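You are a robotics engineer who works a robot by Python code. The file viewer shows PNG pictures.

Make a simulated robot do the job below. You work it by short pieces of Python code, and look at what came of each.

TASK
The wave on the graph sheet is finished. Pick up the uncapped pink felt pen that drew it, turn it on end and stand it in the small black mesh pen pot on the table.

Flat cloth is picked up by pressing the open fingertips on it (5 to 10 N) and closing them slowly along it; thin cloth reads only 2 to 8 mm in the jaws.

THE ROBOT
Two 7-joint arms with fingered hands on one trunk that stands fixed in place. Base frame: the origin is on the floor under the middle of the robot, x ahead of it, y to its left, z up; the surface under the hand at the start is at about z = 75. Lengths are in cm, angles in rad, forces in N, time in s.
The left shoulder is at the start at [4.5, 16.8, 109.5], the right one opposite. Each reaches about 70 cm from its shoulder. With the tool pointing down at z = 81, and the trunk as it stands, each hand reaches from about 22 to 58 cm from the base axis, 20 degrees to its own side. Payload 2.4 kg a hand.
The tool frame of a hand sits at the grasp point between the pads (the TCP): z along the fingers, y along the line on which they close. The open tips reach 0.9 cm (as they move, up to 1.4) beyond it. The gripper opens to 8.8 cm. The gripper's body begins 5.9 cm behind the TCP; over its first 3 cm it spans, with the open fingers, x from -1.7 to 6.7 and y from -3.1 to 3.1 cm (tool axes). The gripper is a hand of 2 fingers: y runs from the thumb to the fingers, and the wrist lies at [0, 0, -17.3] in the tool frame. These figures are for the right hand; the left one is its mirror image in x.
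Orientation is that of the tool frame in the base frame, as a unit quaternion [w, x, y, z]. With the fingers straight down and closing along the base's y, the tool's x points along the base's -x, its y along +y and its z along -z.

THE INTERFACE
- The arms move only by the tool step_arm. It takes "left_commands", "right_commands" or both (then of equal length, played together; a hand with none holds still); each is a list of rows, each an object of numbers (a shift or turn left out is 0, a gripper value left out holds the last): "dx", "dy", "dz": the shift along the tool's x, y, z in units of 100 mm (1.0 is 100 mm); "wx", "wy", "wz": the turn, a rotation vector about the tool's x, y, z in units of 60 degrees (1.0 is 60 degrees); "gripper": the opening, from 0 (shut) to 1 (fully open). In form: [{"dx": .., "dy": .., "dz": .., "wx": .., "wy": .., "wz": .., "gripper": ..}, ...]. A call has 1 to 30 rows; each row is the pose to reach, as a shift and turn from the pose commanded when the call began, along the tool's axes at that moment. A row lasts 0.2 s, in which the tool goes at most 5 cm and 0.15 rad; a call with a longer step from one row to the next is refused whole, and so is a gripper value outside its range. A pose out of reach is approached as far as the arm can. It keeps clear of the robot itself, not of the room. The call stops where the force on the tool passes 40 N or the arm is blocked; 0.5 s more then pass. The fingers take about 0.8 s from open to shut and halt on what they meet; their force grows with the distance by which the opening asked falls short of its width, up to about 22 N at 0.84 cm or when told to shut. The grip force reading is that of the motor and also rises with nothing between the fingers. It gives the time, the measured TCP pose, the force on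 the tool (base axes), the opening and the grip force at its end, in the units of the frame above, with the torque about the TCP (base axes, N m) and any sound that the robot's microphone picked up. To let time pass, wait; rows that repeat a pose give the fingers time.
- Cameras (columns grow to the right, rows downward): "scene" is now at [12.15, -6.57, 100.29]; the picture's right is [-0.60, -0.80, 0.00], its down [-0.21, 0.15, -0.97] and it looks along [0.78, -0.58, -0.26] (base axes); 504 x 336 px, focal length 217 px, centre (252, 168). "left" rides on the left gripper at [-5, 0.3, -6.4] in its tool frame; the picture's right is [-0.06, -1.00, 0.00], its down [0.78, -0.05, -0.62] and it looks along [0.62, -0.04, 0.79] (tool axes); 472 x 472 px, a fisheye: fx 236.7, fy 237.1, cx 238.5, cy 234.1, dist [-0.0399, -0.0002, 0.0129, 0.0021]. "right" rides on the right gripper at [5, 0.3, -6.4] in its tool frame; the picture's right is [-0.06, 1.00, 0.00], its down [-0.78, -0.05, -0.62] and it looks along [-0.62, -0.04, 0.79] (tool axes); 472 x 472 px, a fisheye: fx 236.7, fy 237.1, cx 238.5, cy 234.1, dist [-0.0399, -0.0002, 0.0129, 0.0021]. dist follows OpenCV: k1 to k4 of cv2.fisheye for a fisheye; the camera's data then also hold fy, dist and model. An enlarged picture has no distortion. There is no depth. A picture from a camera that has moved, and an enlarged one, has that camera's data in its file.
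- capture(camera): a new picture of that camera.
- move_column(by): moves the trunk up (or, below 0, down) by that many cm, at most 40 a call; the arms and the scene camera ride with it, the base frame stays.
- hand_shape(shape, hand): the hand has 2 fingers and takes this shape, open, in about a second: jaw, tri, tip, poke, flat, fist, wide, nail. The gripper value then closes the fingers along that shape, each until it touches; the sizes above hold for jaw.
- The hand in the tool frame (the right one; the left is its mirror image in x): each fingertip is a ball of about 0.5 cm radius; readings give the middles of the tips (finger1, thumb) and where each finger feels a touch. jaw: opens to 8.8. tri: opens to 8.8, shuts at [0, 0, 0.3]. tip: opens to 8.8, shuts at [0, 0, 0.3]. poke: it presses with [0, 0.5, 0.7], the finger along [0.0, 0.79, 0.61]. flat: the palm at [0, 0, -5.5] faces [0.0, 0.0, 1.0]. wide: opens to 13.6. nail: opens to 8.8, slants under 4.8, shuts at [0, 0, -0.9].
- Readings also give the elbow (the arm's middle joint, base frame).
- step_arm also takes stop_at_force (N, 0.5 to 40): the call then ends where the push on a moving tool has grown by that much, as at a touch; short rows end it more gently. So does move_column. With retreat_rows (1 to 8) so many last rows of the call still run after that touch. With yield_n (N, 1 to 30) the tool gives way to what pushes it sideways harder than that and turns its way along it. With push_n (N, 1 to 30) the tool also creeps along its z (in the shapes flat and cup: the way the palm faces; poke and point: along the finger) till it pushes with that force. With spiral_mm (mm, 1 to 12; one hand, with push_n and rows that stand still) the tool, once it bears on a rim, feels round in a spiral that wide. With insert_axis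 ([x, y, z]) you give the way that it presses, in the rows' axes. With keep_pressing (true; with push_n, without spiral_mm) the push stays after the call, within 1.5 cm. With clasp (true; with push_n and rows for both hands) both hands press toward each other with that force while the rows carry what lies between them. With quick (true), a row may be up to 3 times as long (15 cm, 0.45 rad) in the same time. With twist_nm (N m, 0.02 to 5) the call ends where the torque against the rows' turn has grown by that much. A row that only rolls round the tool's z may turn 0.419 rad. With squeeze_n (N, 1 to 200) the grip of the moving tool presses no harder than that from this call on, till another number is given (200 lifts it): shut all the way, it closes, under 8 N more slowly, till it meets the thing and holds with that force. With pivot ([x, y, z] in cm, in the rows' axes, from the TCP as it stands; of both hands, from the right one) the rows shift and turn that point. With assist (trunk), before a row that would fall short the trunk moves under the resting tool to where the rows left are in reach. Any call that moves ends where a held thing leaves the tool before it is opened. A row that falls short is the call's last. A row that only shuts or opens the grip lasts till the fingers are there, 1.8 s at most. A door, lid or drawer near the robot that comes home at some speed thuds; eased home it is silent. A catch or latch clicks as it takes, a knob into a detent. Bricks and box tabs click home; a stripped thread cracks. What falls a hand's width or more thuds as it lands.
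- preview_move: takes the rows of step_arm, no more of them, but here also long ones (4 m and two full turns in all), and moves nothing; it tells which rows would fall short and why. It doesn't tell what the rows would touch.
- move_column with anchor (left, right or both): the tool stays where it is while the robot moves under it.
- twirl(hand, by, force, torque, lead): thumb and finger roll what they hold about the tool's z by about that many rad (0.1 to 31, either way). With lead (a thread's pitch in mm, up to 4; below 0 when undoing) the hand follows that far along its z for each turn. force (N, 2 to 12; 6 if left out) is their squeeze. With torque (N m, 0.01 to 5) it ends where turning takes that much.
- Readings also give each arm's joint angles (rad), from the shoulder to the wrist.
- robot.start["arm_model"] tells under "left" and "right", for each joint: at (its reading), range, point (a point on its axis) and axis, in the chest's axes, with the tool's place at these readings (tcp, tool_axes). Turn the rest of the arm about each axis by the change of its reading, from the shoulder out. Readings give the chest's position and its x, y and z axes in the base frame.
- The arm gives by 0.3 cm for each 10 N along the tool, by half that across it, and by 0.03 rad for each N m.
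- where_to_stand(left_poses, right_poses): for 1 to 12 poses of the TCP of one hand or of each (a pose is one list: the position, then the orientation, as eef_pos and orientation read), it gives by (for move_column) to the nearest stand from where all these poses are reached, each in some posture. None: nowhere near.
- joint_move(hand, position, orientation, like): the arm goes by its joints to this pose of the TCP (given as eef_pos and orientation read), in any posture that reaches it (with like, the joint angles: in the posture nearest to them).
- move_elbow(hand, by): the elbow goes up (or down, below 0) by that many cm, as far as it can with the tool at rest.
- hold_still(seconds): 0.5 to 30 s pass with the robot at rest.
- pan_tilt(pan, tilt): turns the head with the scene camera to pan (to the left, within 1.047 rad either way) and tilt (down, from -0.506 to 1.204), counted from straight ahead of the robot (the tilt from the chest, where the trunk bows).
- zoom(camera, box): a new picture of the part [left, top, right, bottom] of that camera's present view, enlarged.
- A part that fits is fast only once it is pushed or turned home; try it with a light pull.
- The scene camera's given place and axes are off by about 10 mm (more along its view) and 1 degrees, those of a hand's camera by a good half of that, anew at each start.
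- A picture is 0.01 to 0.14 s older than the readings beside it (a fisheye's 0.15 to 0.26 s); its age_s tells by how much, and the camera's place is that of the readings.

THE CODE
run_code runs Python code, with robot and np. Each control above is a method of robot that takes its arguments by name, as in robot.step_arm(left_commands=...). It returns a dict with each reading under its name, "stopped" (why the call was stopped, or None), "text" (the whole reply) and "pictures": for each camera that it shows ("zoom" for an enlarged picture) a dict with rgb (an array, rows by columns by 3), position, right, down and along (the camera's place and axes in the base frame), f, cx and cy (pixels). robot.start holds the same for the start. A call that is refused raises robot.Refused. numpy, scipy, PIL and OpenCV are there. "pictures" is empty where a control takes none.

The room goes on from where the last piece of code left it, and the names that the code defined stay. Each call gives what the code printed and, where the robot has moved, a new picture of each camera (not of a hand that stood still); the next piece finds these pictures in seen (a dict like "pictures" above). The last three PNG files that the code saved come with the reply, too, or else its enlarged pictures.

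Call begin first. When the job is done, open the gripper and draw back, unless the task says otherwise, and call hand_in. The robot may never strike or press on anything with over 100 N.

Request:
begin()

```text
The code runs in /workdir/runs/start0.
time: 0.0
left_eef_pos: [35.8, -0.76, 115.94]
left_orientation: [0.0, 0.001, 1.0, 0.001]
left_contact_force: [-0.3, -0.3, 0.2]
left_moment: [0.01, 0.01, 0.0]
left_gripper_width: 8.8
left_finger_force: 0.1
left_shape: jaw
left_fingertips: [[-0.01, 4.88, 0.3], [-0.02, -5.0, 0.25]]
left_joint angles: [2.117, 0.234, -1.26, 1.433, -1.159, 2.009, -0.209]
left_elbow: [28.6, 20.54, 121.62]
right_eef_pos: [20.97, -28.93, 107.67]
right_orientation: [-0.001, -0.001, 1.0, 0.0]
right_contact_force: [0.0, -0.2, 0.8]
right_moment: [-0.01, 0.0, -0.01]
right_gripper_width: 8.78
right_finger_force: 0.0
right_shape: jaw
right_fingertips: [[-0.02, 4.92, 0.34], [-0.05, -4.87, 0.3]]
right_joint angles: [0.73, 2.143, -0.175, 2.334, 2.26, -1.6, -1.033]
right_elbow: [-1.76, -39.79, 122.5]
trunk travel left (down, up): [-32.5, 52.5]
chest position: [2.81, -0.05, 109.71]
chest axes: [[0.9947, 0.0005, -0.1024], [-0.0004, 1.0, 0.0013], [0.1024, -0.0012, 0.9947]]
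head pan, tilt: [-0.639, 0.26]
at 0 s; pictures: scene, right, left
```

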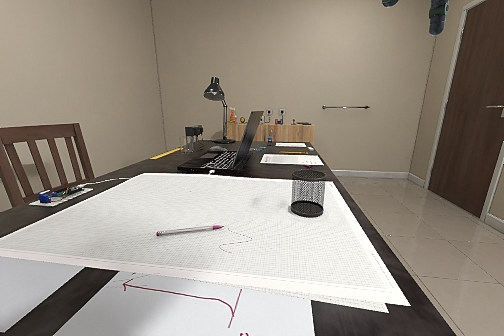

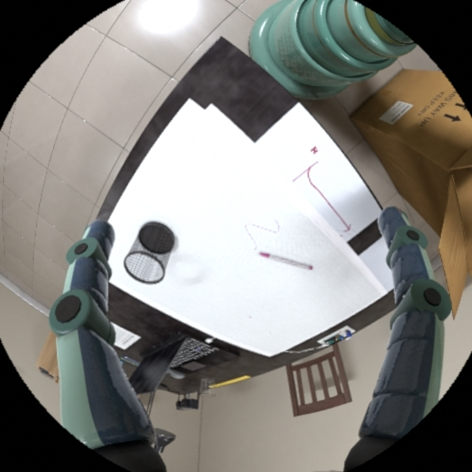

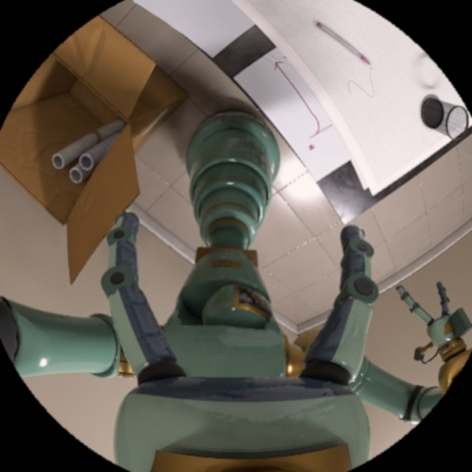

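```python
import json
s=robot.start
print({k:v for k,v in s.items() if k not in('pictures','text')})
for k,p in s['pictures'].items():
    print(k,{a:b for a,b in p.items() if a!='rgb'})
z1=robot.zoom(camera='scene',box=[140,195,260,275])
z2=robot.zoom(camera='scene',box=[260,155,365,225])
z3=robot.zoom(camera='right',box=[230,210,330,310])
print(z1['text']); print({a:b for a,b in z3['pictures']['zoom'].items() if a!='rgb'})
```

```text
{'stopped': None, 'time': 0.0, 'left_eef_pos': [35.8, -0.76, 115.94], 'left_orientation': [0.0, 0.001, 1.0, 0.001], 'left_contact_force': [-0.3, -0.3, 0.2], 'left_moment': [0.01, 0.01, 0.0], 'left_gripper_width': 8.8, 'left_finger_force': 0.1, 'left_shape': 'jaw', 'left_fingertips': [[-0.01, 4.88, 0.3], [-0.02, -5.0, 0.25]], 'left_joint angles': [2.117, 0.234, -1.26, 1.433, -1.159, 2.009, -0.209], 'left_elbow': [28.6, 20.54, 121.62], 'right_eef_pos': [20.97, -28.93, 107.67], 'right_orientation': [-0.001, -0.001, 1.0, 0.0], 'right_contact_force': [0.0, -0.2, 0.8], 'right_moment': [-0.01, 0.0, -0.01], 'right_gripper_width': 8.78, 'right_finger_force': 0.0, 'right_shape': 'jaw', 'right_fingertips': [[-0.02, 4.92, 0.34], [-0.05, -4.87, 0.3]], 'right_joint angles': [0.73, 2.143, -0.175, 2.334, 2.26, -1.6, -1.033], 'right_elbow': [-1.76, -39.79, 122.5], 'trunk travel left (down, up)': [-32.5, 52.5], 'chest position': [2.81, -0.05, 109.71], 'chest axes': [[0.9947, 0.0005, -0.1024], [-0.0004, 1.0, 0.0013], [0.1024, -0.0012, 0.9947]], 'head pan, tilt': [-0.639, 0.26], 'arm_model': {'left': {'at': [2.11621, 0.23353, -1.2596, 1.43292, -1.1589, 2.00975, -0.20874], 'range': [[-1.15192, 2.96706], [-0.40143, 2.56563], [-2.56563, 2.56563], [0.03491, 2.51327], [-2.86234, 2.86234], [-2.00713, 2.00713], [-3.00197, 3.00197]], 'point': [[1.71, 10.51, 0.0], [1.71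, 16.92, 0.0], [8.45, 18.8, 4.11], [24.24, 20.65, 14.73], [27.63, 14.56, 19.51], [30.04, -0.46, 27.03], [30.62, -0.46, 21.56]], 'axis': [[-0.0001, -1.0, 0.0013], [-0.521, 0.0012, 0.8535], [-0.8304, -0.2319, -0.5066], [0.5565, -0.2989, -0.7753], [-0.1423, 0.885, -0.4434], [0.9729, 0.2075, 0.1019], [-0.1044, 0.0013, 0.9945]], 'slides': [False, False, False, False, False, False, False], 'tcp': [31.85, -0.48, 9.82], 'tool_axes': [[-0.9945, -0.0002, -0.1044], [-0.0001, 1.0, -0.0013], [0.1044, -0.0013, -0.9945]]}, 'right': {'at': [0.73025, 2.14414, -0.17453, 2.3342, 2.2595, -1.60099, -1.03341], 'range': [[-1.15192, 2.96706], [-0.40143, 2.56563], [-2.56563, 2.56563], [0.03491, 2.51327], [-2.86234, 2.86234], [-2.00713, 2.00713], [-3.00197, 3.00197]], 'point': [[1.71, -10.23, 0.03], [1.71, -16.64, 0.04], [-1.24, -23.45, 3.32], [-5.83, -39.6, 12.48], [1.82, -37.35, 15.27], [16.25, -28.64, 17.28], [16.82, -28.65, 11.81]], 'axis': [[-0.0001, -1.0, 0.0013], [-0.7433, -0.0008, -0.669], [-0.363, -0.8396, 0.4042], [-0.4244, 0.5352, 0.7304], [0.8503, 0.5128, 0.1183], [0.51, -0.8584, 0.0551], [0.1041, -0.002, -0.9946]], 'slides': [False, False, False, False, False, False, False], 'tcp': [18.05, -28.68, 0.07], 'tool_axes': [[-0.9946, -0.0013, -0.1041], [-0.0011, 1.0, -0.0022], [0.1041, -0.002, -0.9946]]}}}
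scene {'position': array([ 12.15,  -6.57, 100.29]), 'right': array([-5.961e-01, -8.029e-01,  5.000e-04]), 'down': array([-0.2087,  0.1543, -0.9657]), 'along': array([ 0.7753, -0.5758, -0.2596]), 'f': 216.9, 'cx': 252.0, 'cy': 168.0, 'age_s': 0.054}
right {'position': array([ 16.04, -28.75, 113.93]), 'right': array([6.020e-02, 9.982e-01, 7.000e-04]), 'down': array([ 0.7851, -0.0477,  0.6176]), 'along': array([ 0.6165, -0.0366, -0.7865]), 'f': 236.7, 'cx': 238.5, 'cy': 234.1, 'fy': 237.1, 'dist': array([-0.0399, -0.0002,  0.0129,  0.0021]), 'model': 'fisheye', 'age_s': 0.214}
left {'position': array([ 40.85,  -0.56, 122.53]), 'right': array([ 6.420e-02, -9.979e-01, -3.000e-04]), 'down': array([-0.7828, -0.0505,  0.6202]), 'along': array([-0.6188, -0.0397, -0.7845]), 'f': 236.7, 'cx': 238.5, 'cy': 234.1, 'fy': 237.1, 'dist': array([-0.0399, -0.0002,  0.0129,  0.0021]), 'model': 'fisheye', 'age_s': 0.224}
4.20 times; it has an f, cx and cy of its own
{'position': array([ 16.04, -28.75, 113.93]), 'right': array([6.020e-02, 9.982e-01, 7.000e-04]), 'down': array([ 0.7851, -0.0477,  0.6176]), 'along': array([ 0.6165, -0.0366, -0.7865]), 'f': 1015.0, 'cx': 37.6, 'cy': 110.9, 'age_s': 0.214}
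at 0 s; pictures: 002_zoom.png, 003_zoom.png, 004_zoom.png
```

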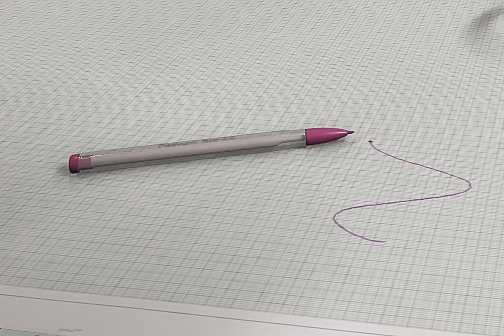

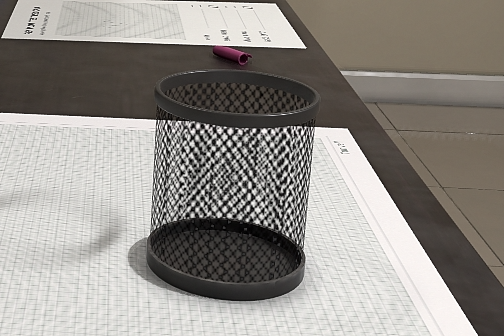

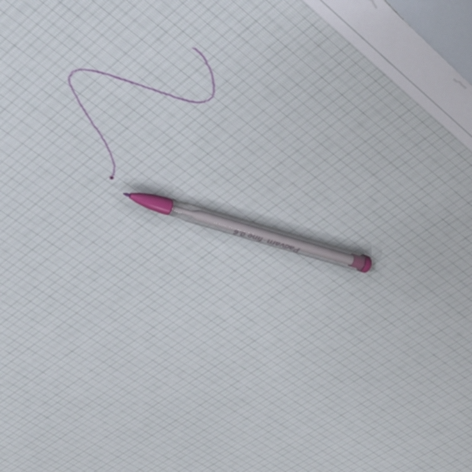

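```python
import cv2
from scipy.spatial.transform import Rotation as Rot
from PIL import Image
def ray(p,u,v):
    if p.get('model')=='fisheye':
        K=np.array([[p['f'],0,p['cx']],[0,p['fy'],p['cy']],[0,0,1.]])
        x=(u-p['cx'])/p['f']; y=(v-p['cy'])/p['fy']
        td=np.hypot(x,y); th=td; k=p['dist']
        for i in range(20):
            f=th*(1+k[0]*th**2+k[1]*th**4+k[2]*th**6+k[3]*th**8)-td
            df=1+3*k[0]*th**2+5*k[1]*th**4+7*k[2]*th**6+9*k[3]*th**8
            th-=f/df
        d=np.array([np.sin(th)*x/td,np.sin(th)*y/td,np.cos(th)])
    else:
        d=np.array([(u-p['cx'])/p['f'],(v-p['cy'])/p.get('fy',p['f']),1.])
    w=d[0]*p['right']+d[1]*p['down']+d[2]*p['along']
    return np.array(p['position'],float),w/np.linalg.norm(w)
def proj(p,X):
    d=np.array(X,float)-p['position']
    c=np.array([d@p['right'],d@p['down'],d@p['along']])
    if p.get('model')=='fisheye':
        r=np.hypot(c[0],c[1]); th=np.arctan2(r,c[2]);k=p['dist']
        td=th*(1+k[0]*th**2+k[1]*th**4+k[2]*th**6+k[3]*th**8)
        return np.array([p['cx']+p['f']*td*c[0]/r,p['cy']+p['fy']*td*c[1]/r])
    return np.array([p['cx']+p['f']*c[0]/c[2],p['cy']+p['f']*c[1]/c[2]])
def tri(*rays):
    A=np.zeros((3,3));b=np.zeros(3)
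    for o,d in rays:
        M=np.eye(3)-np.outer(d,d);A+=M;b+=M@o
    X=np.linalg.solve(A,b)
    return X.round(2),[round(float(np.linalg.norm(np.cross(X-o,d))),2) for o,d in rays]
def onz(r,z):
    o,d=r; return (o+d*(z-o[2])/d[2]).round(2)
Z1,Z2,Z3=[z['pictures']['zoom'] for z in (z1,z2,z3)]
z4=robot.zoom(camera='left',box=[300,10,400,110]);Z4=z4['pictures']['zoom']
z5=robot.zoom(camera='right',box=[105,205,195,295]);Z5=z5['pictures']['zoom']
z6=robot.zoom(camera='left',box=[400,80,472,152]);Z6=z6['pictures']['zoom']
print('tip',tri(ray(Z1,354,131),ray(Z3,124,194)))
print('end',tri(ray(Z1,70,164),ray(Z3,371,265)))
print('dot',tri(ray(Z1,370,142),ray(Z3,112,178)))
print('wave end',tri(ray(Z1,385,241),ray(Z3,194,48)))
for z in (75,76,77,78):
  print(z,onz(ray(Z1,370,142),z),onz(ray(Z3,112,178),z))
```

```text
tip (array([ 50.46, -26.8 ,  76.06]), [0.72, 0.72])
end (array([ 55.95, -13.99,  76.29]), [0.89, 0.89])
dot (array([ 49.81, -27.36,  75.53]), [0.72, 0.72])
wave end (array([ 41.97, -23.53,  75.81]), [0.67, 0.67])
75 [ 49.46 -27.74  75.  ] [ 51.17 -27.01  75.  ]
76 [ 47.98 -26.9   76.  ] [ 50.27 -27.05  76.  ]
77 [ 46.51 -26.07  77.  ] [ 49.36 -27.09  77.  ]
78 [ 45.03 -25.23  78.  ] [ 48.46 -27.14  78.  ]
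at 0 s; pictures: 005_zoom.png, 006_zoom.png, 007_zoom.png
```

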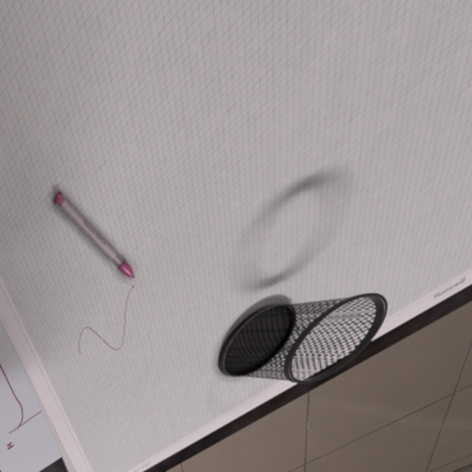

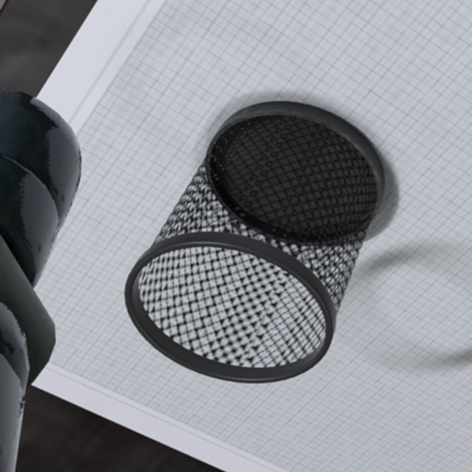

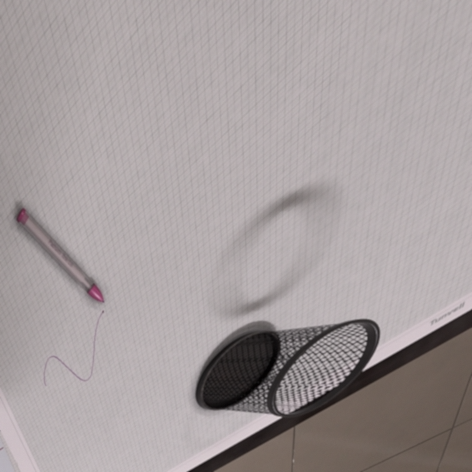

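```python
print('tip',tri(ray(Z4,133,277),ray(Z3,124,194)))
print('end',tri(ray(Z4,57,194),ray(Z3,371,265)))
print('dot',tri(ray(Z4,133,287),ray(Z3,112,178)))
print('wave end',tri(ray(Z4,80,353),ray(Z3,194,48)))
print('rim',tri(ray(Z4,337,337),ray(Z5,230,307)), tri(ray(Z4,337,337),ray(Z5,230,307),ray(Z2,237,92)))
print('base',tri(ray(Z4,257,337),ray(Z5,296,175)),tri(ray(Z4,257,337),ray(Z5,296,175),ray(Z2,226,255)))
for uv in [(125,290),(336,325),(230,234),(240,382)]:
    print(onz(ray(Z5,*uv),85))
print(robot.start['text'])
```

```text
tip (array([ 49.46, -26.19,  77.49]), [0.55, 0.55])
end (array([ 54.49, -14.01,  78.39]), [0.31, 0.31])
dot (array([ 48.63, -26.78,  77.25]), [0.5, 0.5])
wave end (array([ 41.74, -23.12,  76.79]), [0.34, 0.34])
rim (array([ 44.88, -47.78,  85.21]), [0.56, 0.56]) (array([ 44.81, -47.96,  85.1 ]), [0.57, 0.59, 0.28])
base (array([ 45.12, -47.65,  76.28]), [0.58, 0.58]) (array([ 45.01, -47.98,  76.03]), [0.59, 0.69, 0.47])
[ 44.45 -52.54  85.  ]
[ 47.08 -44.35  85.  ]
[ 41.62 -47.17  85.  ]
[ 50.55 -49.67  85.  ]
time: 0.0
left_eef_pos: [35.8, -0.76, 115.94]
left_orientation: [0.0, 0.001, 1.0, 0.001]
left_contact_force: [-0.3, -0.3, 0.2]
left_moment: [0.01, 0.01, 0.0]
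left_gripper_width: 8.8
left_finger_force: 0.1
left_shape: jaw
left_fingertips: [[-0.01, 4.88, 0.3], [-0.02, -5.0, 0.25]]
left_joint angles: [2.117, 0.234, -1.26, 1.433, -1.159, 2.009, -0.209]
left_elbow: [28.6, 20.54, 121.62]
right_eef_pos: [20.97, -28.93, 107.67]
right_orientation: [-0.001, -0.001, 1.0, 0.0]
right_contact_force: [0.0, -0.2, 0.8]
right_moment: [-0.01, 0.0, -0.01]
right_gripper_width: 8.78
right_finger_force: 0.0
right_shape: jaw
right_fingertips: [[-0.02, 4.92, 0.34], [-0.05, -4.87, 0.3]]
right_joint angles: [0.73, 2.143, -0.175, 2.334, 2.26, -1.6, -1.033]
right_elbow: [-1.76, -39.79, 122.5]
trunk travel left (down, up): [-32.5, 52.5]
chest position: [2.81, -0.05, 109.71]
chest axes: [[0.9947, 0.0005, -0.1024], [-0.0004, 1.0, 0.0013], [0.1024, -0.0012, 0.9947]]
head pan, tilt: [-0.639, 0.26]
at 0 s; pictures: none, as the robot has not moved
```

```python
def q2R(q): return Rot.from_quat([q[1],q[2],q[3],q[0]]).as_matrix()
def R2q(R):
    x,y,z,w=Rot.from_matrix(R).as_quat(); return [float(w),float(x),float(y),float(z)]
last=robot.start
def pose(h='right'): return np.array(last[h+'_eef_pos'],float),q2R(last[h+'_orientation'])
def mkrows(p1,R1=None,h='right',step=3.0,astep=0.11,grip=None,hold=0,n=None):
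    p0,R0=pose(h)
    if R1 is None:R1=R0
    d=R0.T@(np.array(p1,float)-p0); w=Rot.from_matrix(R0.T@R1).as_rotvec()
    if n is None:n=int(max(1,np.ceil(np.linalg.norm(d)/step),np.ceil(np.linalg.norm(w)/astep)))
    rows=[]
    for i in list(range(1,n+1))+[n]*hold:
        t=i/n; a=d*t/10; b=w*t/(np.pi/3)
        r=dict(dx=a[0],dy=a[1],dz=a[2],wx=b[0],wy=b[1],wz=b[2])
        r={k:float(v) for k,v in r.items()}
        if grip is not None:r['gripper']=grip
        rows.append(r)
    return rows
def show(r,h='right'):
    print('t',r['time'],'stopped',r['stopped'],{k[len(h)+1:]:v for k,v in r.items() if k.startswith(h+'_')})
def goto(p1,R1=None,h='right',step=3.0,astep=0.11,grip=None,hold=0,n=None,**kw):
    global last
    rows=mkrows(p1,R1,h,step,astep,grip,hold,n)
    last=robot.step_arm(**{h+'_commands':rows},**kw); show(last,h); return last
def Rdown(xhead):  # tool x heading in deg
    a=np.radians(xhead); x=np.array([np.cos(a),np.sin(a),0]); z=np.array([0,0,-1.]); return np.c_[x,np.cross(z,x),z]
def Rside(zhead,dn=0): # tool z heading, pitched down by dn, tool x up
    a=np.radians(zhead);b=np.radians(dn)
    z=np.array([np.cos(a)*np.cos(b),np.sin(a)*np.cos(b),-np.sin(b)]); x=np.array([np.cos(a)*np.sin(b),np.sin(a)*np.sin(b),np.cos(b)])
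    return np.c_[x,np.cross(z,x),z]
Rg=Rdown(246.7)
print('corner',onz(ray(robot.start['pictures']['right'],222,37),75))
print(robot.preview_move(right_commands=mkrows([52,-23,75.5],Rg,n=6))['text'])
for zh in (-60,-30,0,30):
    print(zh,robot.where_to_stand(right_poses=[[52,-23,75.5]+R2q(Rg),[52,-23,90]+R2q(Rg),[45,-48,87]+R2q(Rside(zh)),[45,-48,100]+R2q(Rside(zh))])['text'])
```

```text
corner [  8.54 -30.78  75.  ]
right hand would fall short: row 5, 6 (row 5: joint 1, 2 at its end (1 is at the shoulder); short by 0.8 cm and 0.017 rad; another posture of the arm reaches the last pose; with assist the robot looks for a place from which the rows are in reach)
right fingertips at the last pose, as now bent (base frame): [[47.5, -21.0, 75.2], [56.5, -24.9, 75.4]]
-60 by: -20.0
-30 by: -20.0
0 by: -20.0
30 by: -20.0
at 0 s; pictures: scene
```

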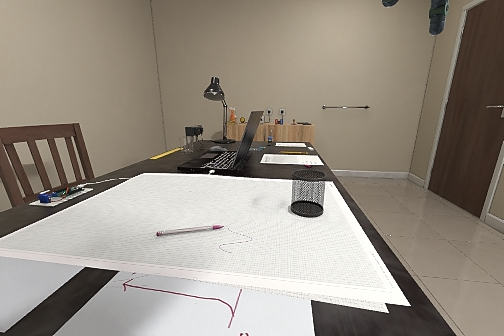

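```python
for nm,ps in [('grasp',[52,-23,75.5]+R2q(Rg)),('above',[52,-23,90]+R2q(Rg)),('graspflip',[54,-17,75.5]+R2q(Rdown(66.7)))]+[(f'pot {zh} {dn}',[45,-48,87]+R2q(Rside(zh,dn))) for zh in(-60,-30,0) for dn in (0,20)]:
    print(nm,robot.where_to_stand(right_poses=[ps])['text'])
AM=robot.start['arm_model']['right']
def fk(q,rd=None,dz=0):
    rd=rd or last
    C=np.array(rd['chest axes']).T; c=np.array(rd['chest position'])+[0,0,dz]
    R=np.eye(3);t=np.zeros(3);pts=[]
    for i in range(7):
        p=np.array(AM['point'][i]);a=np.array(AM['axis'][i]);a=a/np.linalg.norm(a)
        pts.append(c+C@(R@p+t))
        Ri=Rot.from_rotvec(a*(q[i]-AM['at'][i])).as_matrix()
        t=t+R@(p-Ri@p);R=R@Ri
    return c+C@(R@np.array(AM['tcp'])+t),C@R@np.array(AM['tool_axes']).T,np.array(pts)
print(fk(last['right_joint angles']))
from scipy.optimize import least_squares
lo,hi=np.array(AM['range']).T
def ik(p,R,q0,dz=0,wq=0.02):
    def f(q):
        P,RR,_=fk(q,dz=dz)
        return np.r_[(P-p),30*Rot.from_matrix(RR@R.T).as_rotvec(),wq*(q-q0)]
    s=least_squares(f,np.clip(q0,lo+.03,hi-.03),bounds=(lo+.02,hi-.02))
    return s.x,np.linalg.norm(s.fun[:6])
rng=np.random.default_rng(0)
for dz in (0,-10):
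  for nm,p,R in [('grasp',[52,-23,75.5],Rg),('pot',[45,-48,87],Rside(-30,0))]:
    print(dz,nm)
    for k in range(8):
        q,e=ik(np.array(p),R,rng.uniform(lo,hi) if k else np.array(last['right_joint angles']),dz)
        if e<0.3:print('   ',q.round(2),round(e,2),fk(q,dz=dz)[2][3].round(0))
```

```text
grasp by: -30.0
above by: -10.0
graspflip by: -30.0
pot -60 0 by: 0.0
pot -60 20 by: 0.0
pot -30 0 by: 0.0
pot -30 20 by: 0.0
pot 0 0 by: -10.0
pot 0 20 by: -10.0
(array([ 20.8010234 , -28.69791638, 107.87383052]), array([[-0.99998798, -0.00163748,  0.00175608],
       [-0.00158679,  1.00000179,  0.00132375],
       [-0.00176038,  0.00130237, -0.99999026]]), array([[  4.518101  , -10.279181  , 109.551438  ],
       [  4.5216894 , -16.689193  , 109.5530518 ],
       [  1.93138997, -23.5096187 , 113.10326513],
       [ -1.67613829, -39.68482185, 122.64875568],
       [  6.21848534, -37.43415762, 124.64184692],
       [ 20.77191705, -28.7154268 , 125.17698696],
       [ 20.77906895, -28.70714982, 119.67760329]]))
0 grasp
    [ 1.21  0.44 -1.21  0.7   1.19 -1.36 -2.51] 0.0 [ 28. -26.  99.]
    [ 1.61  0.32 -2.55  0.7  -0.73  0.95  0.53] 0.0 [ 30. -24. 106.]
    [ 1.    0.21 -0.24  0.7  -2.82  1.58  0.39] 0.0 [ 27. -22.  95.]
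    [ 1.61 -0.06  2.55  0.7   0.75  0.95  0.01] 0.0 [ 31. -16. 106.]
0 pot
    [ 1.21  1.32 -1.9   1.56 -0.7  -1.07 -2.23] 0.0 [ 12. -42. 105.]
    [ 0.78  1.33 -1.37  1.56 -0.76 -1.   -2.32] 0.0 [ 11. -42. 103.]
    [ 1.05 -0.15  1.7   1.56  0.75 -1.   -0.23] 0.0 [ 26. -15.  93.]
    [ 0.19  0.28  0.57  1.56  0.37 -0.22  1.4 ] 0.0 [  9. -26.  84.]
    [ 0.03  0.62  0.23  1.56 -0.78 -0.33  2.96] 0.0 [  6. -33.  88.]
-10 grasp
    [ 1.74 -0.3   2.04  0.99  1.25  1.24 -0.22] 0.0 [ 31. -11. 100.]
    [ 1.1   0.37 -0.46  0.99  0.61 -1.86 -2.58] 0.0 [ 27. -25.  88.]
    [ 1.92  0.42 -2.55  0.99 -0.81  1.05  0.64] 0.0 [ 30. -26. 104.]
    [ 1.24 -0.25  0.91  0.99  2.23  1.75 -0.13] 0.0 [ 30. -12.  90.]
    [ 1.88 -0.19  2.42  0.99  0.87  1.07 -0.12] 0.0 [ 31. -13. 103.]
-10 pot
    [-0.84  2.55 -0.42  1.82 -0.2  -1.32 -1.49] 0.0 [ 24. -33. 110.]
    [ 1.27 -0.19  1.63  1.82  0.43 -1.13 -0.04] 0.0 [ 29. -14.  89.]
    [ 0.11  0.63  0.4   1.82 -0.06 -0.55  2.19] 0.0 [  7. -34.  78.]
    [ 0.01  0.84  0.28  1.82 -0.26 -0.59  2.63] 0.0 [  6. -37.  82.]
    [ 0.26  0.38  0.58  1.82  0.22 -0.58  1.61] 0.0 [ 11. -28.  76.]
at 0 s; pictures: scene
```

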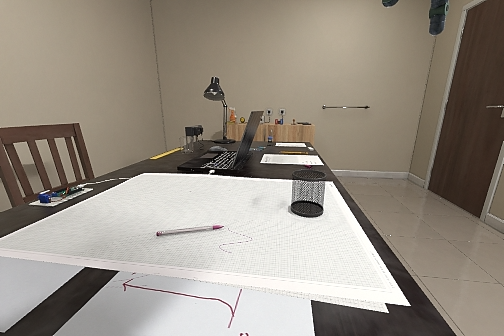

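```python
last=robot.move_column(by=-5); show(last); print(last['chest position'],last['chest axes'])
q,e=ik(np.array([50,-23,95.]),Rg,np.array([1.5,0.6,-1.5,1.0,1.3,-1.4,-2.4]));print(q.round(2),e,fk(q)[2].round(0))
print(robot.preview_move(right_commands=mkrows([50,-23,95],Rg,n=12))['text'])
```

```text
t 1.2 stopped None {'eef_pos': [20.94, -29.01, 102.85], 'orientation': [0.0, -0.001, 1.0, 0.001], 'contact_force': [-0.6, 0.0, -0.2], 'moment': [0.04, 0.03, 0.01], 'gripper_width': 8.78, 'finger_force': 0.0, 'shape': 'jaw', 'fingertips': [[-0.02, 4.92, 0.34], [0.02, -4.92, 0.3]], 'joint angles': [0.916, 1.918, -0.176, 2.353, 2.21, -1.815, -0.88], 'elbow': [0.96, -42.62, 112.39]}
[3.54, -0.03, 104.66] [[0.9912, 0.0002, -0.1323], [0.0, 1.0, 0.0013], [0.1323, -0.0013, 0.9912]]
[ 1.77  0.71 -1.38  1.21  1.54 -1.81 -2.23] 1.3798283010185087e-05 [[  5. -10. 104.]
 [  5. -17. 104.]
 [ 11. -22. 105.]
 [ 27. -32. 106.]
 [ 36. -31. 108.]
 [ 50. -23. 112.]
 [ 50. -23. 107.]]
every row is in reach
right fingertips at the last pose, as now bent (base frame): [[45.5, -20.9, 94.5], [54.6, -24.9, 94.6]]
at 1 s; pictures: scene, right, left
```

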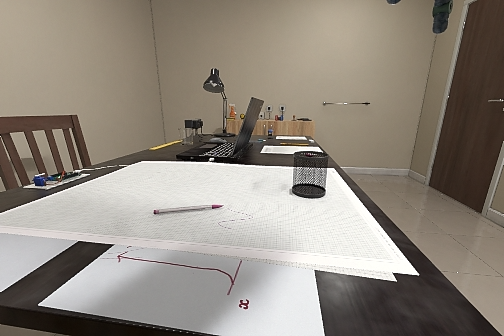

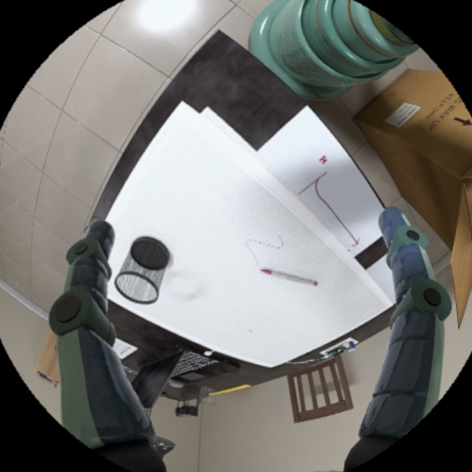

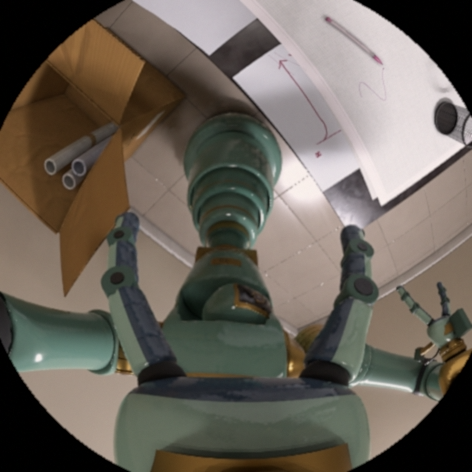

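```python
goto([50,-24,93],Rg)
P1=last['pictures']['right']
for X in ([50.5,-26.8,75.6],[56,-14,75.6]):print(proj(P1,X))
```

```text
t 4.6 stopped None {'eef_pos': [50.18, -23.76, 92.95], 'orientation': [0.0, -0.55, 0.835, 0.0], 'contact_force': [0.5, 0.5, -0.1], 'moment': [0.02, 0.04, -0.01], 'gripper_width': 8.78, 'finger_force': 0.0, 'shape': 'jaw', 'fingertips': [[-0.02, 4.92, 0.34], [0.02, -4.92, 0.3]], 'joint angles': [-0.873, 2.532, 0.752, 1.262, 2.164, -1.311, -2.353], 'elbow': [25.81, -30.58, 114.91]}
Traceback (most recent call last):
  File "code7", line 2, in <module>
    P1=last['pictures']['right']
       ~~~~~~~~~~~~~~~~^^^^^^^^^
KeyError: 'right'
at 5 s; pictures: scene, right
```

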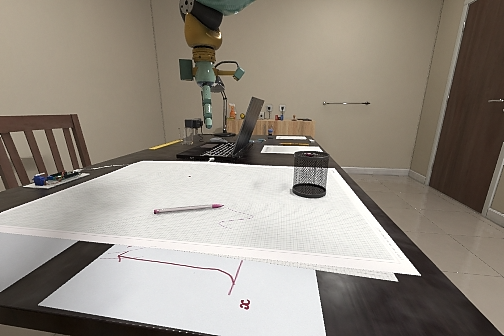

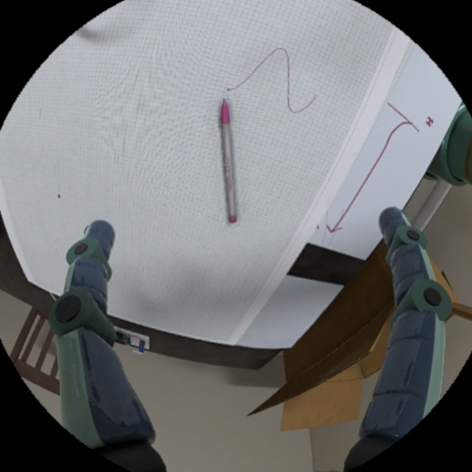

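```python
P1=seen['right']
z7=robot.zoom(camera='right',box=[160,80,310,230]);Z7=z7['pictures']['zoom']
def pink(p):
    im=p['rgb'].astype(int); m=((im[...,0]-im[...,1])>35)&((im[...,2]-im[...,1])>10)
    n,l,st,c=cv2.connectedComponentsWithStats(m.astype(np.uint8))
    return [(st[i].tolist(),c[i].round(1).tolist()) for i in range(1,n) if st[i,4]>15]
print(pink(Z7));print(pink(Z3))
```

```text
[([201, 106, 24, 77, 1382], [211.2, 149.4]), ([227, 437, 16, 18, 176], [234.6, 446.9])]
[([129, 194, 44, 20, 531], [152.9, 202.4]), ([362, 259, 9, 13, 78], [366.2, 265.5])]
at 5 s; pictures: 029_zoom.png
```

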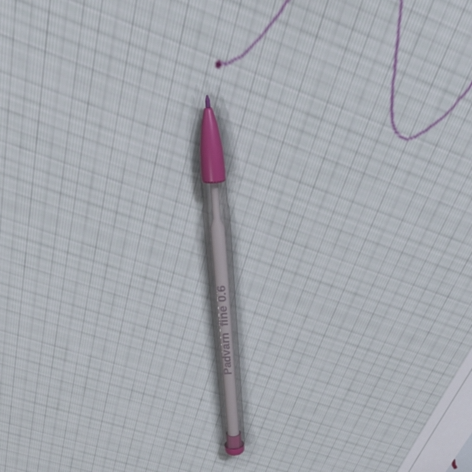

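```python
print('tip',tri(ray(Z7,208,95),ray(Z3,124,194)))
print('end',tri(ray(Z7,235,452),ray(Z3,371,265)))
print('dot',tri(ray(Z7,219,64),ray(Z3,112,178)))
for z in (75.3,75.8,76.3):
    print(z,[onz(ray(Z7,*uv),z) for uv in [(208,95),(213,182),(235,452),(202,181),(224,180)]])
q,e=ik(np.array([50,-24,93.]),Rg,np.array([1.7,0.7,-1.6,1.2,1.3,-1.5,-2.3]));print(q.round(2),e,fk(q)[2].round(0))
try:
    last=robot.joint_move(hand='right',position=[50,-24,93],orientation=R2q(Rg),like=[float(a) for a in q]);show(last)
except robot.Refused as ex: print(ex)
```

```text
tip (array([ 49.69, -26.94,  77.81]), [0.38, 0.38])
end (array([ 55.57, -14.22,  77.33]), [0.47, 0.47])
dot (array([ 49.04, -27.47,  77.36]), [0.36, 0.36])
75.3 [array([ 49.92, -27.19,  75.3 ]), array([ 51.09, -24.75,  75.3 ]), array([ 56.07, -13.51,  75.3 ]), array([ 51.44, -24.96,  75.3 ]), array([ 50.69, -24.62,  75.3 ])]
75.8 [array([ 49.88, -27.22,  75.8 ]), array([ 51.02, -24.82,  75.8 ]), array([ 55.9 , -13.82,  75.8 ]), array([ 51.36, -25.03,  75.8 ]), array([ 50.63, -24.7 ,  75.8 ])]
76.3 [array([ 49.83, -27.24,  76.3 ]), array([ 50.95, -24.9 ,  76.3 ]), array([ 55.73, -14.13,  76.3 ]), array([ 51.28, -25.1 ,  76.3 ]), array([ 50.57, -24.78,  76.3 ])]
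[ 1.78  0.75 -1.48  1.24  1.58 -1.72 -2.24] 5.905635498035174e-06 [[  5. -10. 105.]
 [  5. -17. 105.]
 [ 11. -22. 105.]
 [ 27. -33. 106.]
 [ 35. -32. 108.]
 [ 50. -24. 110.]
 [ 50. -24. 105.]]
t 9.1 stopped None {'eef_pos': [49.98, -24.0, 92.99], 'orientation': [-0.002, -0.551, 0.834, 0.001], 'contact_force': [-0.3, 0.1, 0.6], 'moment': [0.0, -0.01, 0.01], 'gripper_width': 8.78, 'finger_force': 0.1, 'shape': 'jaw', 'fingertips': [[-0.02, 4.92, 0.34], [0.02, -4.92, 0.3]], 'joint angles': [1.773, 0.756, -1.44, 1.258, 1.562, -1.758, -2.232], 'elbow': [26.97, -33.46, 105.93]}
at 9 s; pictures: scene
```

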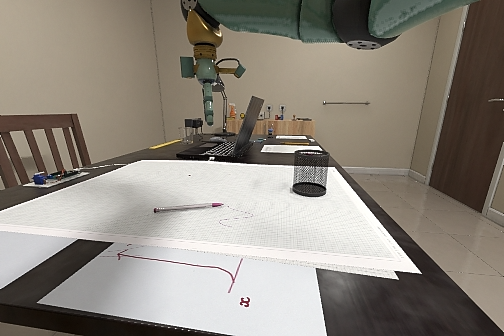

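```python
last=robot.hand_shape(shape='nail',hand='right');show(last)
Rg=Rdown(245.8)
def zoom_at(X,half,cam='right'):
    p=robot.capture(camera=cam)['pictures'][cam]
    u,v=proj(p,X)
    H,W=p['rgb'].shape[:2]
    box=[int(max(0,u-half)),int(max(0,v-half)),int(min(W,u+half)),int(min(H,v+half))]
    return robot.zoom(camera=cam,box=box)['pictures']['zoom']
goto([46,-21,87],Rg,hold=2)
Z8=zoom_at([52.3,-21.5,76],100)
goto([54,-24.5,87],Rg,hold=2)
Z9=zoom_at([52.3,-21.5,76],100)
print(pink(Z8),pink(Z9))
```

```text
t 10.0 stopped None {'eef_pos': [49.99, -24.0, 93.01], 'orientation': [-0.001, -0.549, 0.836, 0.001], 'contact_force': [0.1, 1.3, 0.5], 'moment': [0.01, 0.01, -0.02], 'gripper_width': 8.78, 'finger_force': 0.1, 'shape': 'nail', 'fingertips': [[-0.02, 4.92, 0.34], [0.02, -4.92, 0.3]], 'joint angles': [1.773, 0.757, -1.44, 1.258, 1.562, -1.756, -2.231], 'elbow': [26.73, -33.37, 106.22]}
t 11.0 stopped None {'eef_pos': [46.07, -21.11, 86.99], 'orientation': [-0.001, -0.543, 0.84, 0.001], 'contact_force': [0.1, -0.3, -0.5], 'mean force': [-0.53, 0.1, -0.03], 'moment': [-0.04, 0.02, 0.05], 'gripper_width': 8.78, 'finger_force': 0.2, 'shape': 'nail', 'fingertips': [[-0.02, 4.92, 0.34], [0.02, -4.92, 0.3]], 'joint angles': [1.63, 0.852, -1.45, 1.58, 1.522, -1.635, -1.995], 'elbow': [25.05, -35.28, 102.92]}
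t 12.2 stopped None {'eef_pos': [53.97, -24.36, 87.02], 'orientation': [0.0, -0.544, 0.839, -0.002], 'contact_force': [-0.4, 1.4, 0.6], 'mean force': [-0.21, 0.02, -0.47], 'moment': [0.01, -0.03, -0.01], 'gripper_width': 8.78, 'finger_force': 0.0, 'shape': 'nail', 'fingertips': [[-0.02, 4.92, 0.34], [0.02, -4.92, 0.3]], 'joint angles': [1.656, 0.607, -1.442, 0.955, 1.475, -1.627, -2.379], 'elbow': [28.96, -29.89, 103.48]}
[([256, 161, 27, 62, 917], [267.8, 195.6]), ([325, 417, 9, 4, 24], [329.1, 418.5])] [([194, 132, 21, 75, 1187], [204.5, 175.3]), ([191, 431, 12, 4, 39], [196.8, 432.3])]
at 12 s; pictures: scene, right, 035_zoom.png, 038_zoom.png
```

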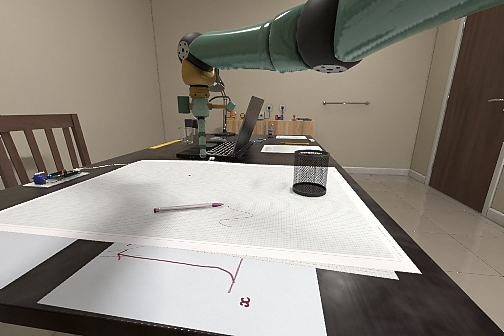

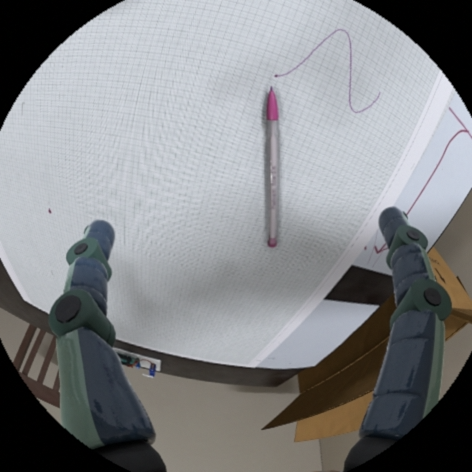

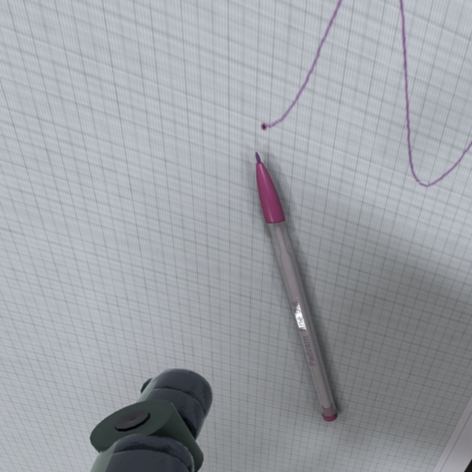

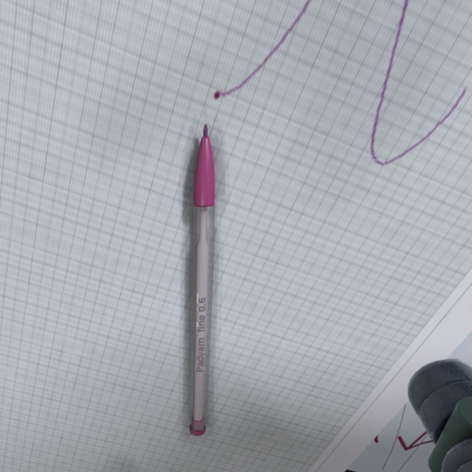

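```python
print('tip',tri(ray(Z8,257,152),ray(Z9,206,124)),tri(ray(Z8,257,152),ray(Z9,206,124),ray(Z7,208,95)))
print('collar',tri(ray(Z8,275,221),ray(Z9,204,206)))
print('end',tri(ray(Z8,330,417),ray(Z9,197,431)))
print('dot',tri(ray(Z8,264,126.5),ray(Z9,217,95)),tri(ray(Z8,264,126.5),ray(Z9,217,95),ray(Z7,219,64)))
print('wave',tri(ray(Z8,427,185),ray(Z9,383,163.5)))
# camera check with the fingertips
P=seen['right'];p,R=pose()
for t in last['right_fingertips']:print(proj(P,p+R@np.array(t)))
Image.fromarray(cv2.resize(P['rgb'][170:300,50:450],None,fx=3,fy=3,interpolation=cv2.INTER_CUBIC)).save('tips.png')
```

```text
tip (array([ 49.82, -27.33,  76.54]), [0.05, 0.05]) (array([ 49.81, -27.31,  76.57]), [0.03, 0.07, 0.05])
collar (array([ 50.83, -25.07,  76.74]), [0.02, 0.02])
end (array([ 55.37, -14.95,  77.02]), [0.0, 0.0])
dot (array([ 49.14, -27.86,  76.13]), [0.05, 0.05]) (array([ 49.13, -27.84,  76.16]), [0.04, 0.07, 0.04])
wave (array([ 44.46, -23.2 ,  76.34]), [0.04, 0.04])
[363.05189994 224.98619249]
[114.30800898 237.1322882 ]
at 12 s; pictures: tips.png
```

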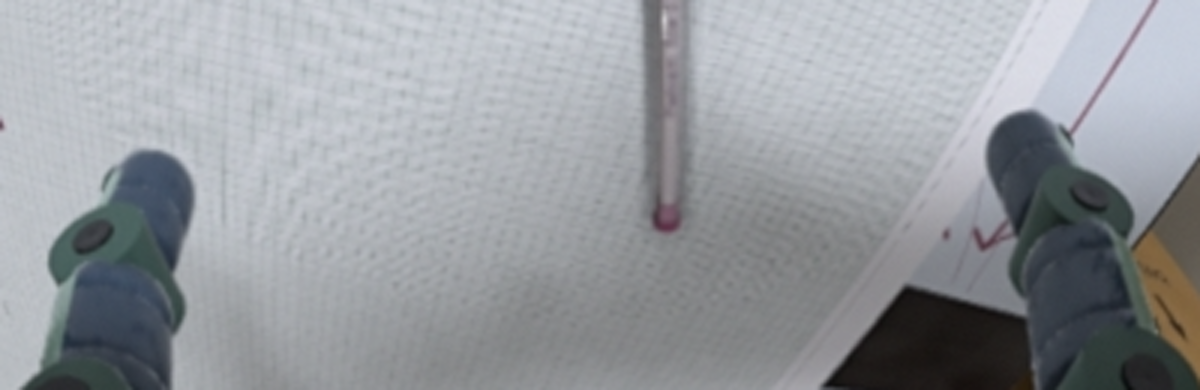

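```python
Popen=seen['right']; lopen=dict(last)
Zo=robot.zoom(camera='right',box=[60,150,430,320])['pictures']['zoom']
goto([51.4,-23.8,82],Rg,grip=0.25,hold=5)
Zc=robot.zoom(camera='right',box=[170,150,320,300])['pictures']['zoom']
p,R=pose()
for t in last['right_fingertips']:print(proj(Zc,p+R@np.array(t)))
lc=dict(last)
```

```text
t 14.0 stopped None {'eef_pos': [51.6, -23.8, 82.09], 'orientation': [0.0, -0.544, 0.839, -0.002], 'contact_force': [-0.8, -0.5, 0.0], 'mean force': [-0.03, 0.02, 0.16], 'moment': [-0.01, 0.03, -0.01], 'gripper_width': 2.12, 'finger_force': 0.0, 'shape': 'nail', 'fingertips': [[-0.06, 1.54, -0.85], [-0.02, -1.69, -0.78]], 'joint angles': [1.539, 0.703, -1.47, 1.164, 1.452, -1.515, -2.262], 'elbow': [27.67, -32.22, 101.25]}
[337.88604366 330.11464226]
[ 45.85967693 336.44473401]
at 14 s; pictures: scene, right, 040_zoom.png, 042_zoom.png
```

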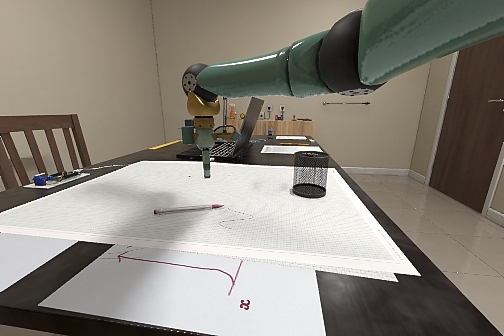

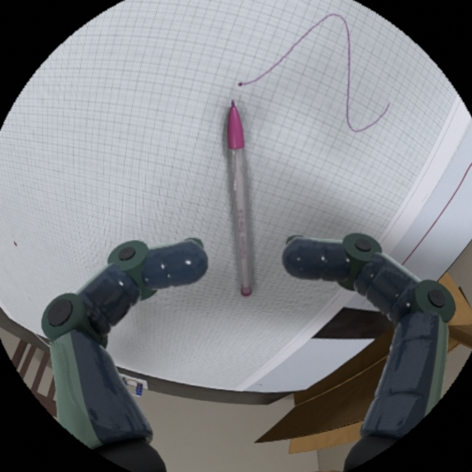

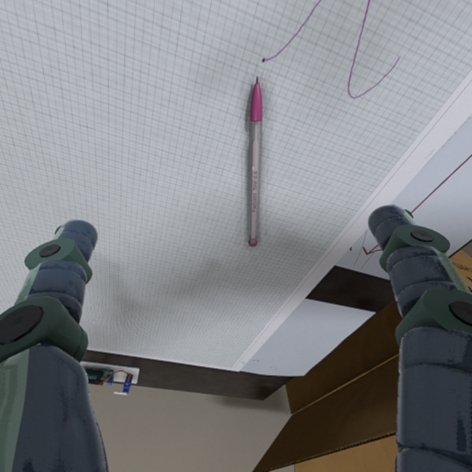

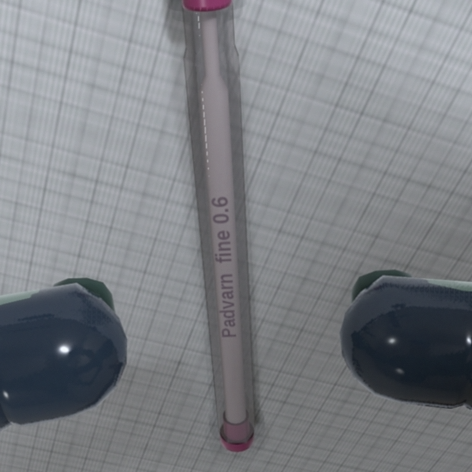

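```python
Pc=seen['right']
def corr(p,x):
    B=np.c_[p['right'],p['down'],p['along']]
    q=dict(p); q['position']=p['position']+B@x[:3]
    B2=B@Rot.from_rotvec(x[3:6]).as_matrix()
    q['right'],q['down'],q['along']=B2.T
    return q
obs={'tip':[(Z8,257,152),(Z9,206,124),(Z7,208,95),(Z3,124,194),(Pc,233,100)],
'collar':[(Z8,275,221),(Z9,204,206),(Z7,213,182),(Z3,172,207),(Zc,207,8)],
'end':[(Z8,330,417),(Z9,197,431),(Z7,235,450),(Z3,370,265),(Zc,237,444)],
'dot':[(Z8,264,126.5),(Z9,217,95),(Z7,219,64),(Z3,112,178),(Pc,240.5,84)]}
def tipw(l,i): return np.array(l['right_eef_pos'])+q2R(l['right_orientation'])@np.array(l['right_fingertips'][i])
fobs=[(Zc,402,338,tipw(lc,0)),(Zc,65,347,tipw(lc,1)),(Popen,392,221,tipw(lopen,0)),(Popen,101,233,tipw(lopen,1))]
names=list(obs)
def res(v):
    x=v[:6];r=list(x[:3]/0.7)+list(x[3:]/0.012)
    for i,n in enumerate(names):
        X=v[6+3*i:9+3*i]
        for p,u,w in obs[n]:
            o,d=ray(corr(p,x),u,w); r+=list(np.cross(X-o,d)/0.08)
    for p,u,w,X in fobs:
        o,d=ray(corr(p,x),u,w); r+=list(np.cross(X-o,d)/0.1)
    return np.array(r)
v0=np.r_[np.zeros(6),[49.8,-27.3,76.5,50.8,-25,76.7,55.4,-15,77,49.1,-27.8,76.1]]
s=least_squares(res,v0);CX=s.x[:6];print(CX.round(3),s.cost);PT={n:s.x[6+3*i:9+3*i] for i,n in enumerate(names)};print({k:v.round(2) for k,v in PT.items()})
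print(s.fun[-12:].round(1))
```

```text
[-0.362  0.197  1.388  0.018 -0.002 -0.003] 10.949840786939683
{'tip': array([ 50.51, -26.93,  75.63]), 'collar': array([ 51.55, -24.62,  75.64]), 'end': array([ 56.1 , -14.35,  75.73]), 'dot': array([ 49.82, -27.48,  75.19])}
[-0.  -0.4 -0.4  0.8  0.7  1.1 -0.1  0.5  0.6 -0.9 -0.3 -1.1]
at 14 s; pictures: none, as the robot has not moved
```

```python
ax=PT['end']-PT['tip'];ax[2]=0;ax/=np.linalg.norm(ax)
G=PT['tip']+3.3*ax;Rg=Rdown(np.degrees(np.arctan2(-ax[1],-ax[0])));print(G)
goto([G[0],G[1],77.0],Rg,step=1.5,hold=3)
Zd=robot.zoom(camera='right',box=[160,170,330,340])['pictures']['zoom']
Zs=zoom_at([52,-23,76.5],45,'scene')
```

```text
[ 51.84632829 -23.91339582  75.63240423]
t 15.5 stopped None {'eef_pos': [51.63, -24.03, 76.89], 'orientation': [0.001, -0.543, 0.84, 0.003], 'contact_force': [-0.2, -0.6, -1.1], 'mean force': [0.04, -0.18, -0.2], 'moment': [0.0, -0.01, -0.01], 'gripper_width': 2.13, 'finger_force': 0.1, 'shape': 'nail', 'fingertips': [[0.07, 1.55, -0.8], [-0.02, -1.69, -0.78]], 'joint angles': [1.438, 0.658, -1.471, 1.063, 1.422, -1.41, -2.313], 'elbow': [27.61, -31.34, 98.57]}
at 16 s; pictures: scene, right, 045_zoom.png, 047_zoom.png
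```

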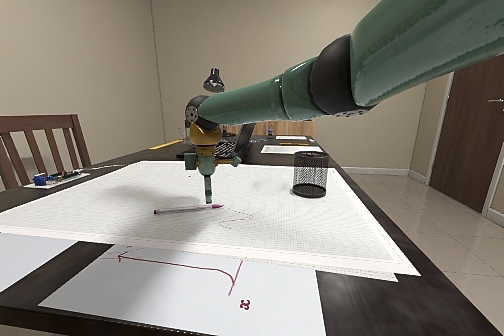

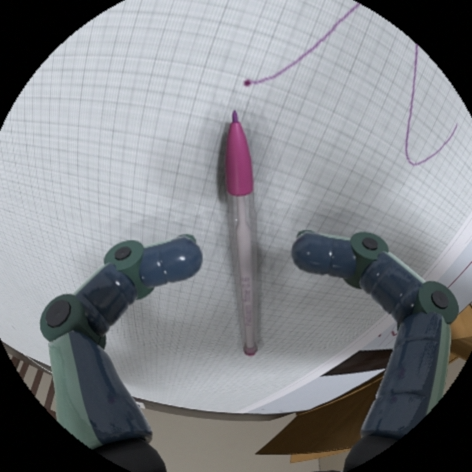

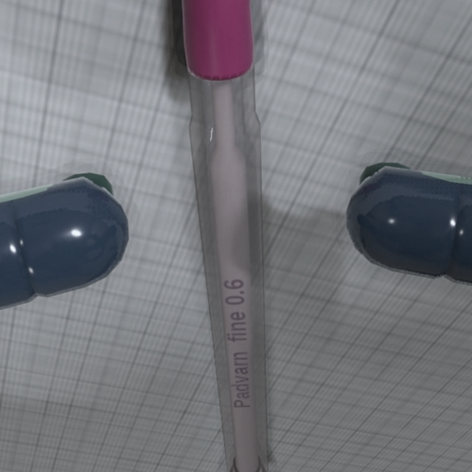

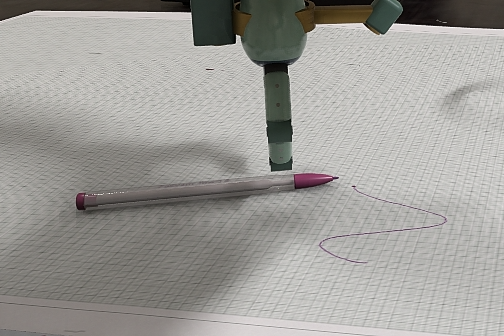

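```python
goto([G[0]-0.05,G[1]+0.05,74.3],Rg,step=0.2,stop_at_force=2.5)
print(last['text'])
Zs=zoom_at([52,-23,76.5],45,'scene')
```

```text
t 18.9 stopped stopped in row 14 (right hand): the force on the tool changed by as much as was asked; the commanded pose now lies on the row's line, as far along as the tool got {'eef_pos': [51.86, -23.8, 74.65], 'orientation': [0.002, -0.548, 0.837, 0.0], 'contact_force': [-0.8, -0.3, 1.8], 'moment': [0.02, 0.0, 0.0], 'gripper_width': 2.19, 'finger_force': 0.0, 'shape': 'nail', 'fingertips': [[0.08, 1.58, -0.85], [-0.02, -1.69, -0.78]], 'joint angles': [1.396, 0.628, -1.475, 1.012, 1.403, -1.361, -2.339], 'elbow': [27.45, -30.44, 97.79]}
time: 18.9
left_eef_pos: [35.73, -0.77, 111.05]
left_orientation: [-0.001, 0.001, 1.0, 0.001]
left_contact_force: [0.3, 0.1, -0.9]
left_moment: [0.0, -0.02, 0.0]
left_gripper_width: 8.8
left_finger_force: 0.1
left_shape: jaw
left_fingertips: [[-0.01, 4.88, 0.3], [-0.02, -5.0, 0.25]]
left_joint angles: [2.147, 0.241, -1.246, 1.473, -1.141, 2.011, -0.169]
left_elbow: [28.95, 20.59, 116.96]
right_eef_pos: [51.86, -23.8, 74.65]
right_orientation: [0.002, -0.548, 0.837, 0.0]
right_contact_force: [-0.8, -0.3, 1.8]
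right_moment: [0.02, 0.0, 0.0]
right_gripper_width: 2.19
right_finger_force: 0.0
right_shape: nail
right_fingertips: [[0.08, 1.58, -0.85], [-0.02, -1.69, -0.78]]
right_joint angles: [1.396, 0.628, -1.475, 1.012, 1.403, -1.361, -2.339]
right_elbow: [27.45, -30.44, 97.79]
right joints allow a turn about the tool's z of: [5.411, -0.524]
trunk travel left (down, up): [-27.6, 57.4]
chest position: [3.72, -0.06, 104.67]
chest axes: [[0.991, 0.0001, -0.1339], [0.0, 1.0, 0.0009], [0.1339, -0.0009, 0.991]]
head pan, tilt: [-0.639, 0.26]
stopped in row 14 (right hand): the force on the tool changed by as much as was asked; the commanded pose now lies on the row's line, as far along as the tool got
at 19 s; pictures: scene, right, 051_zoom.png
```

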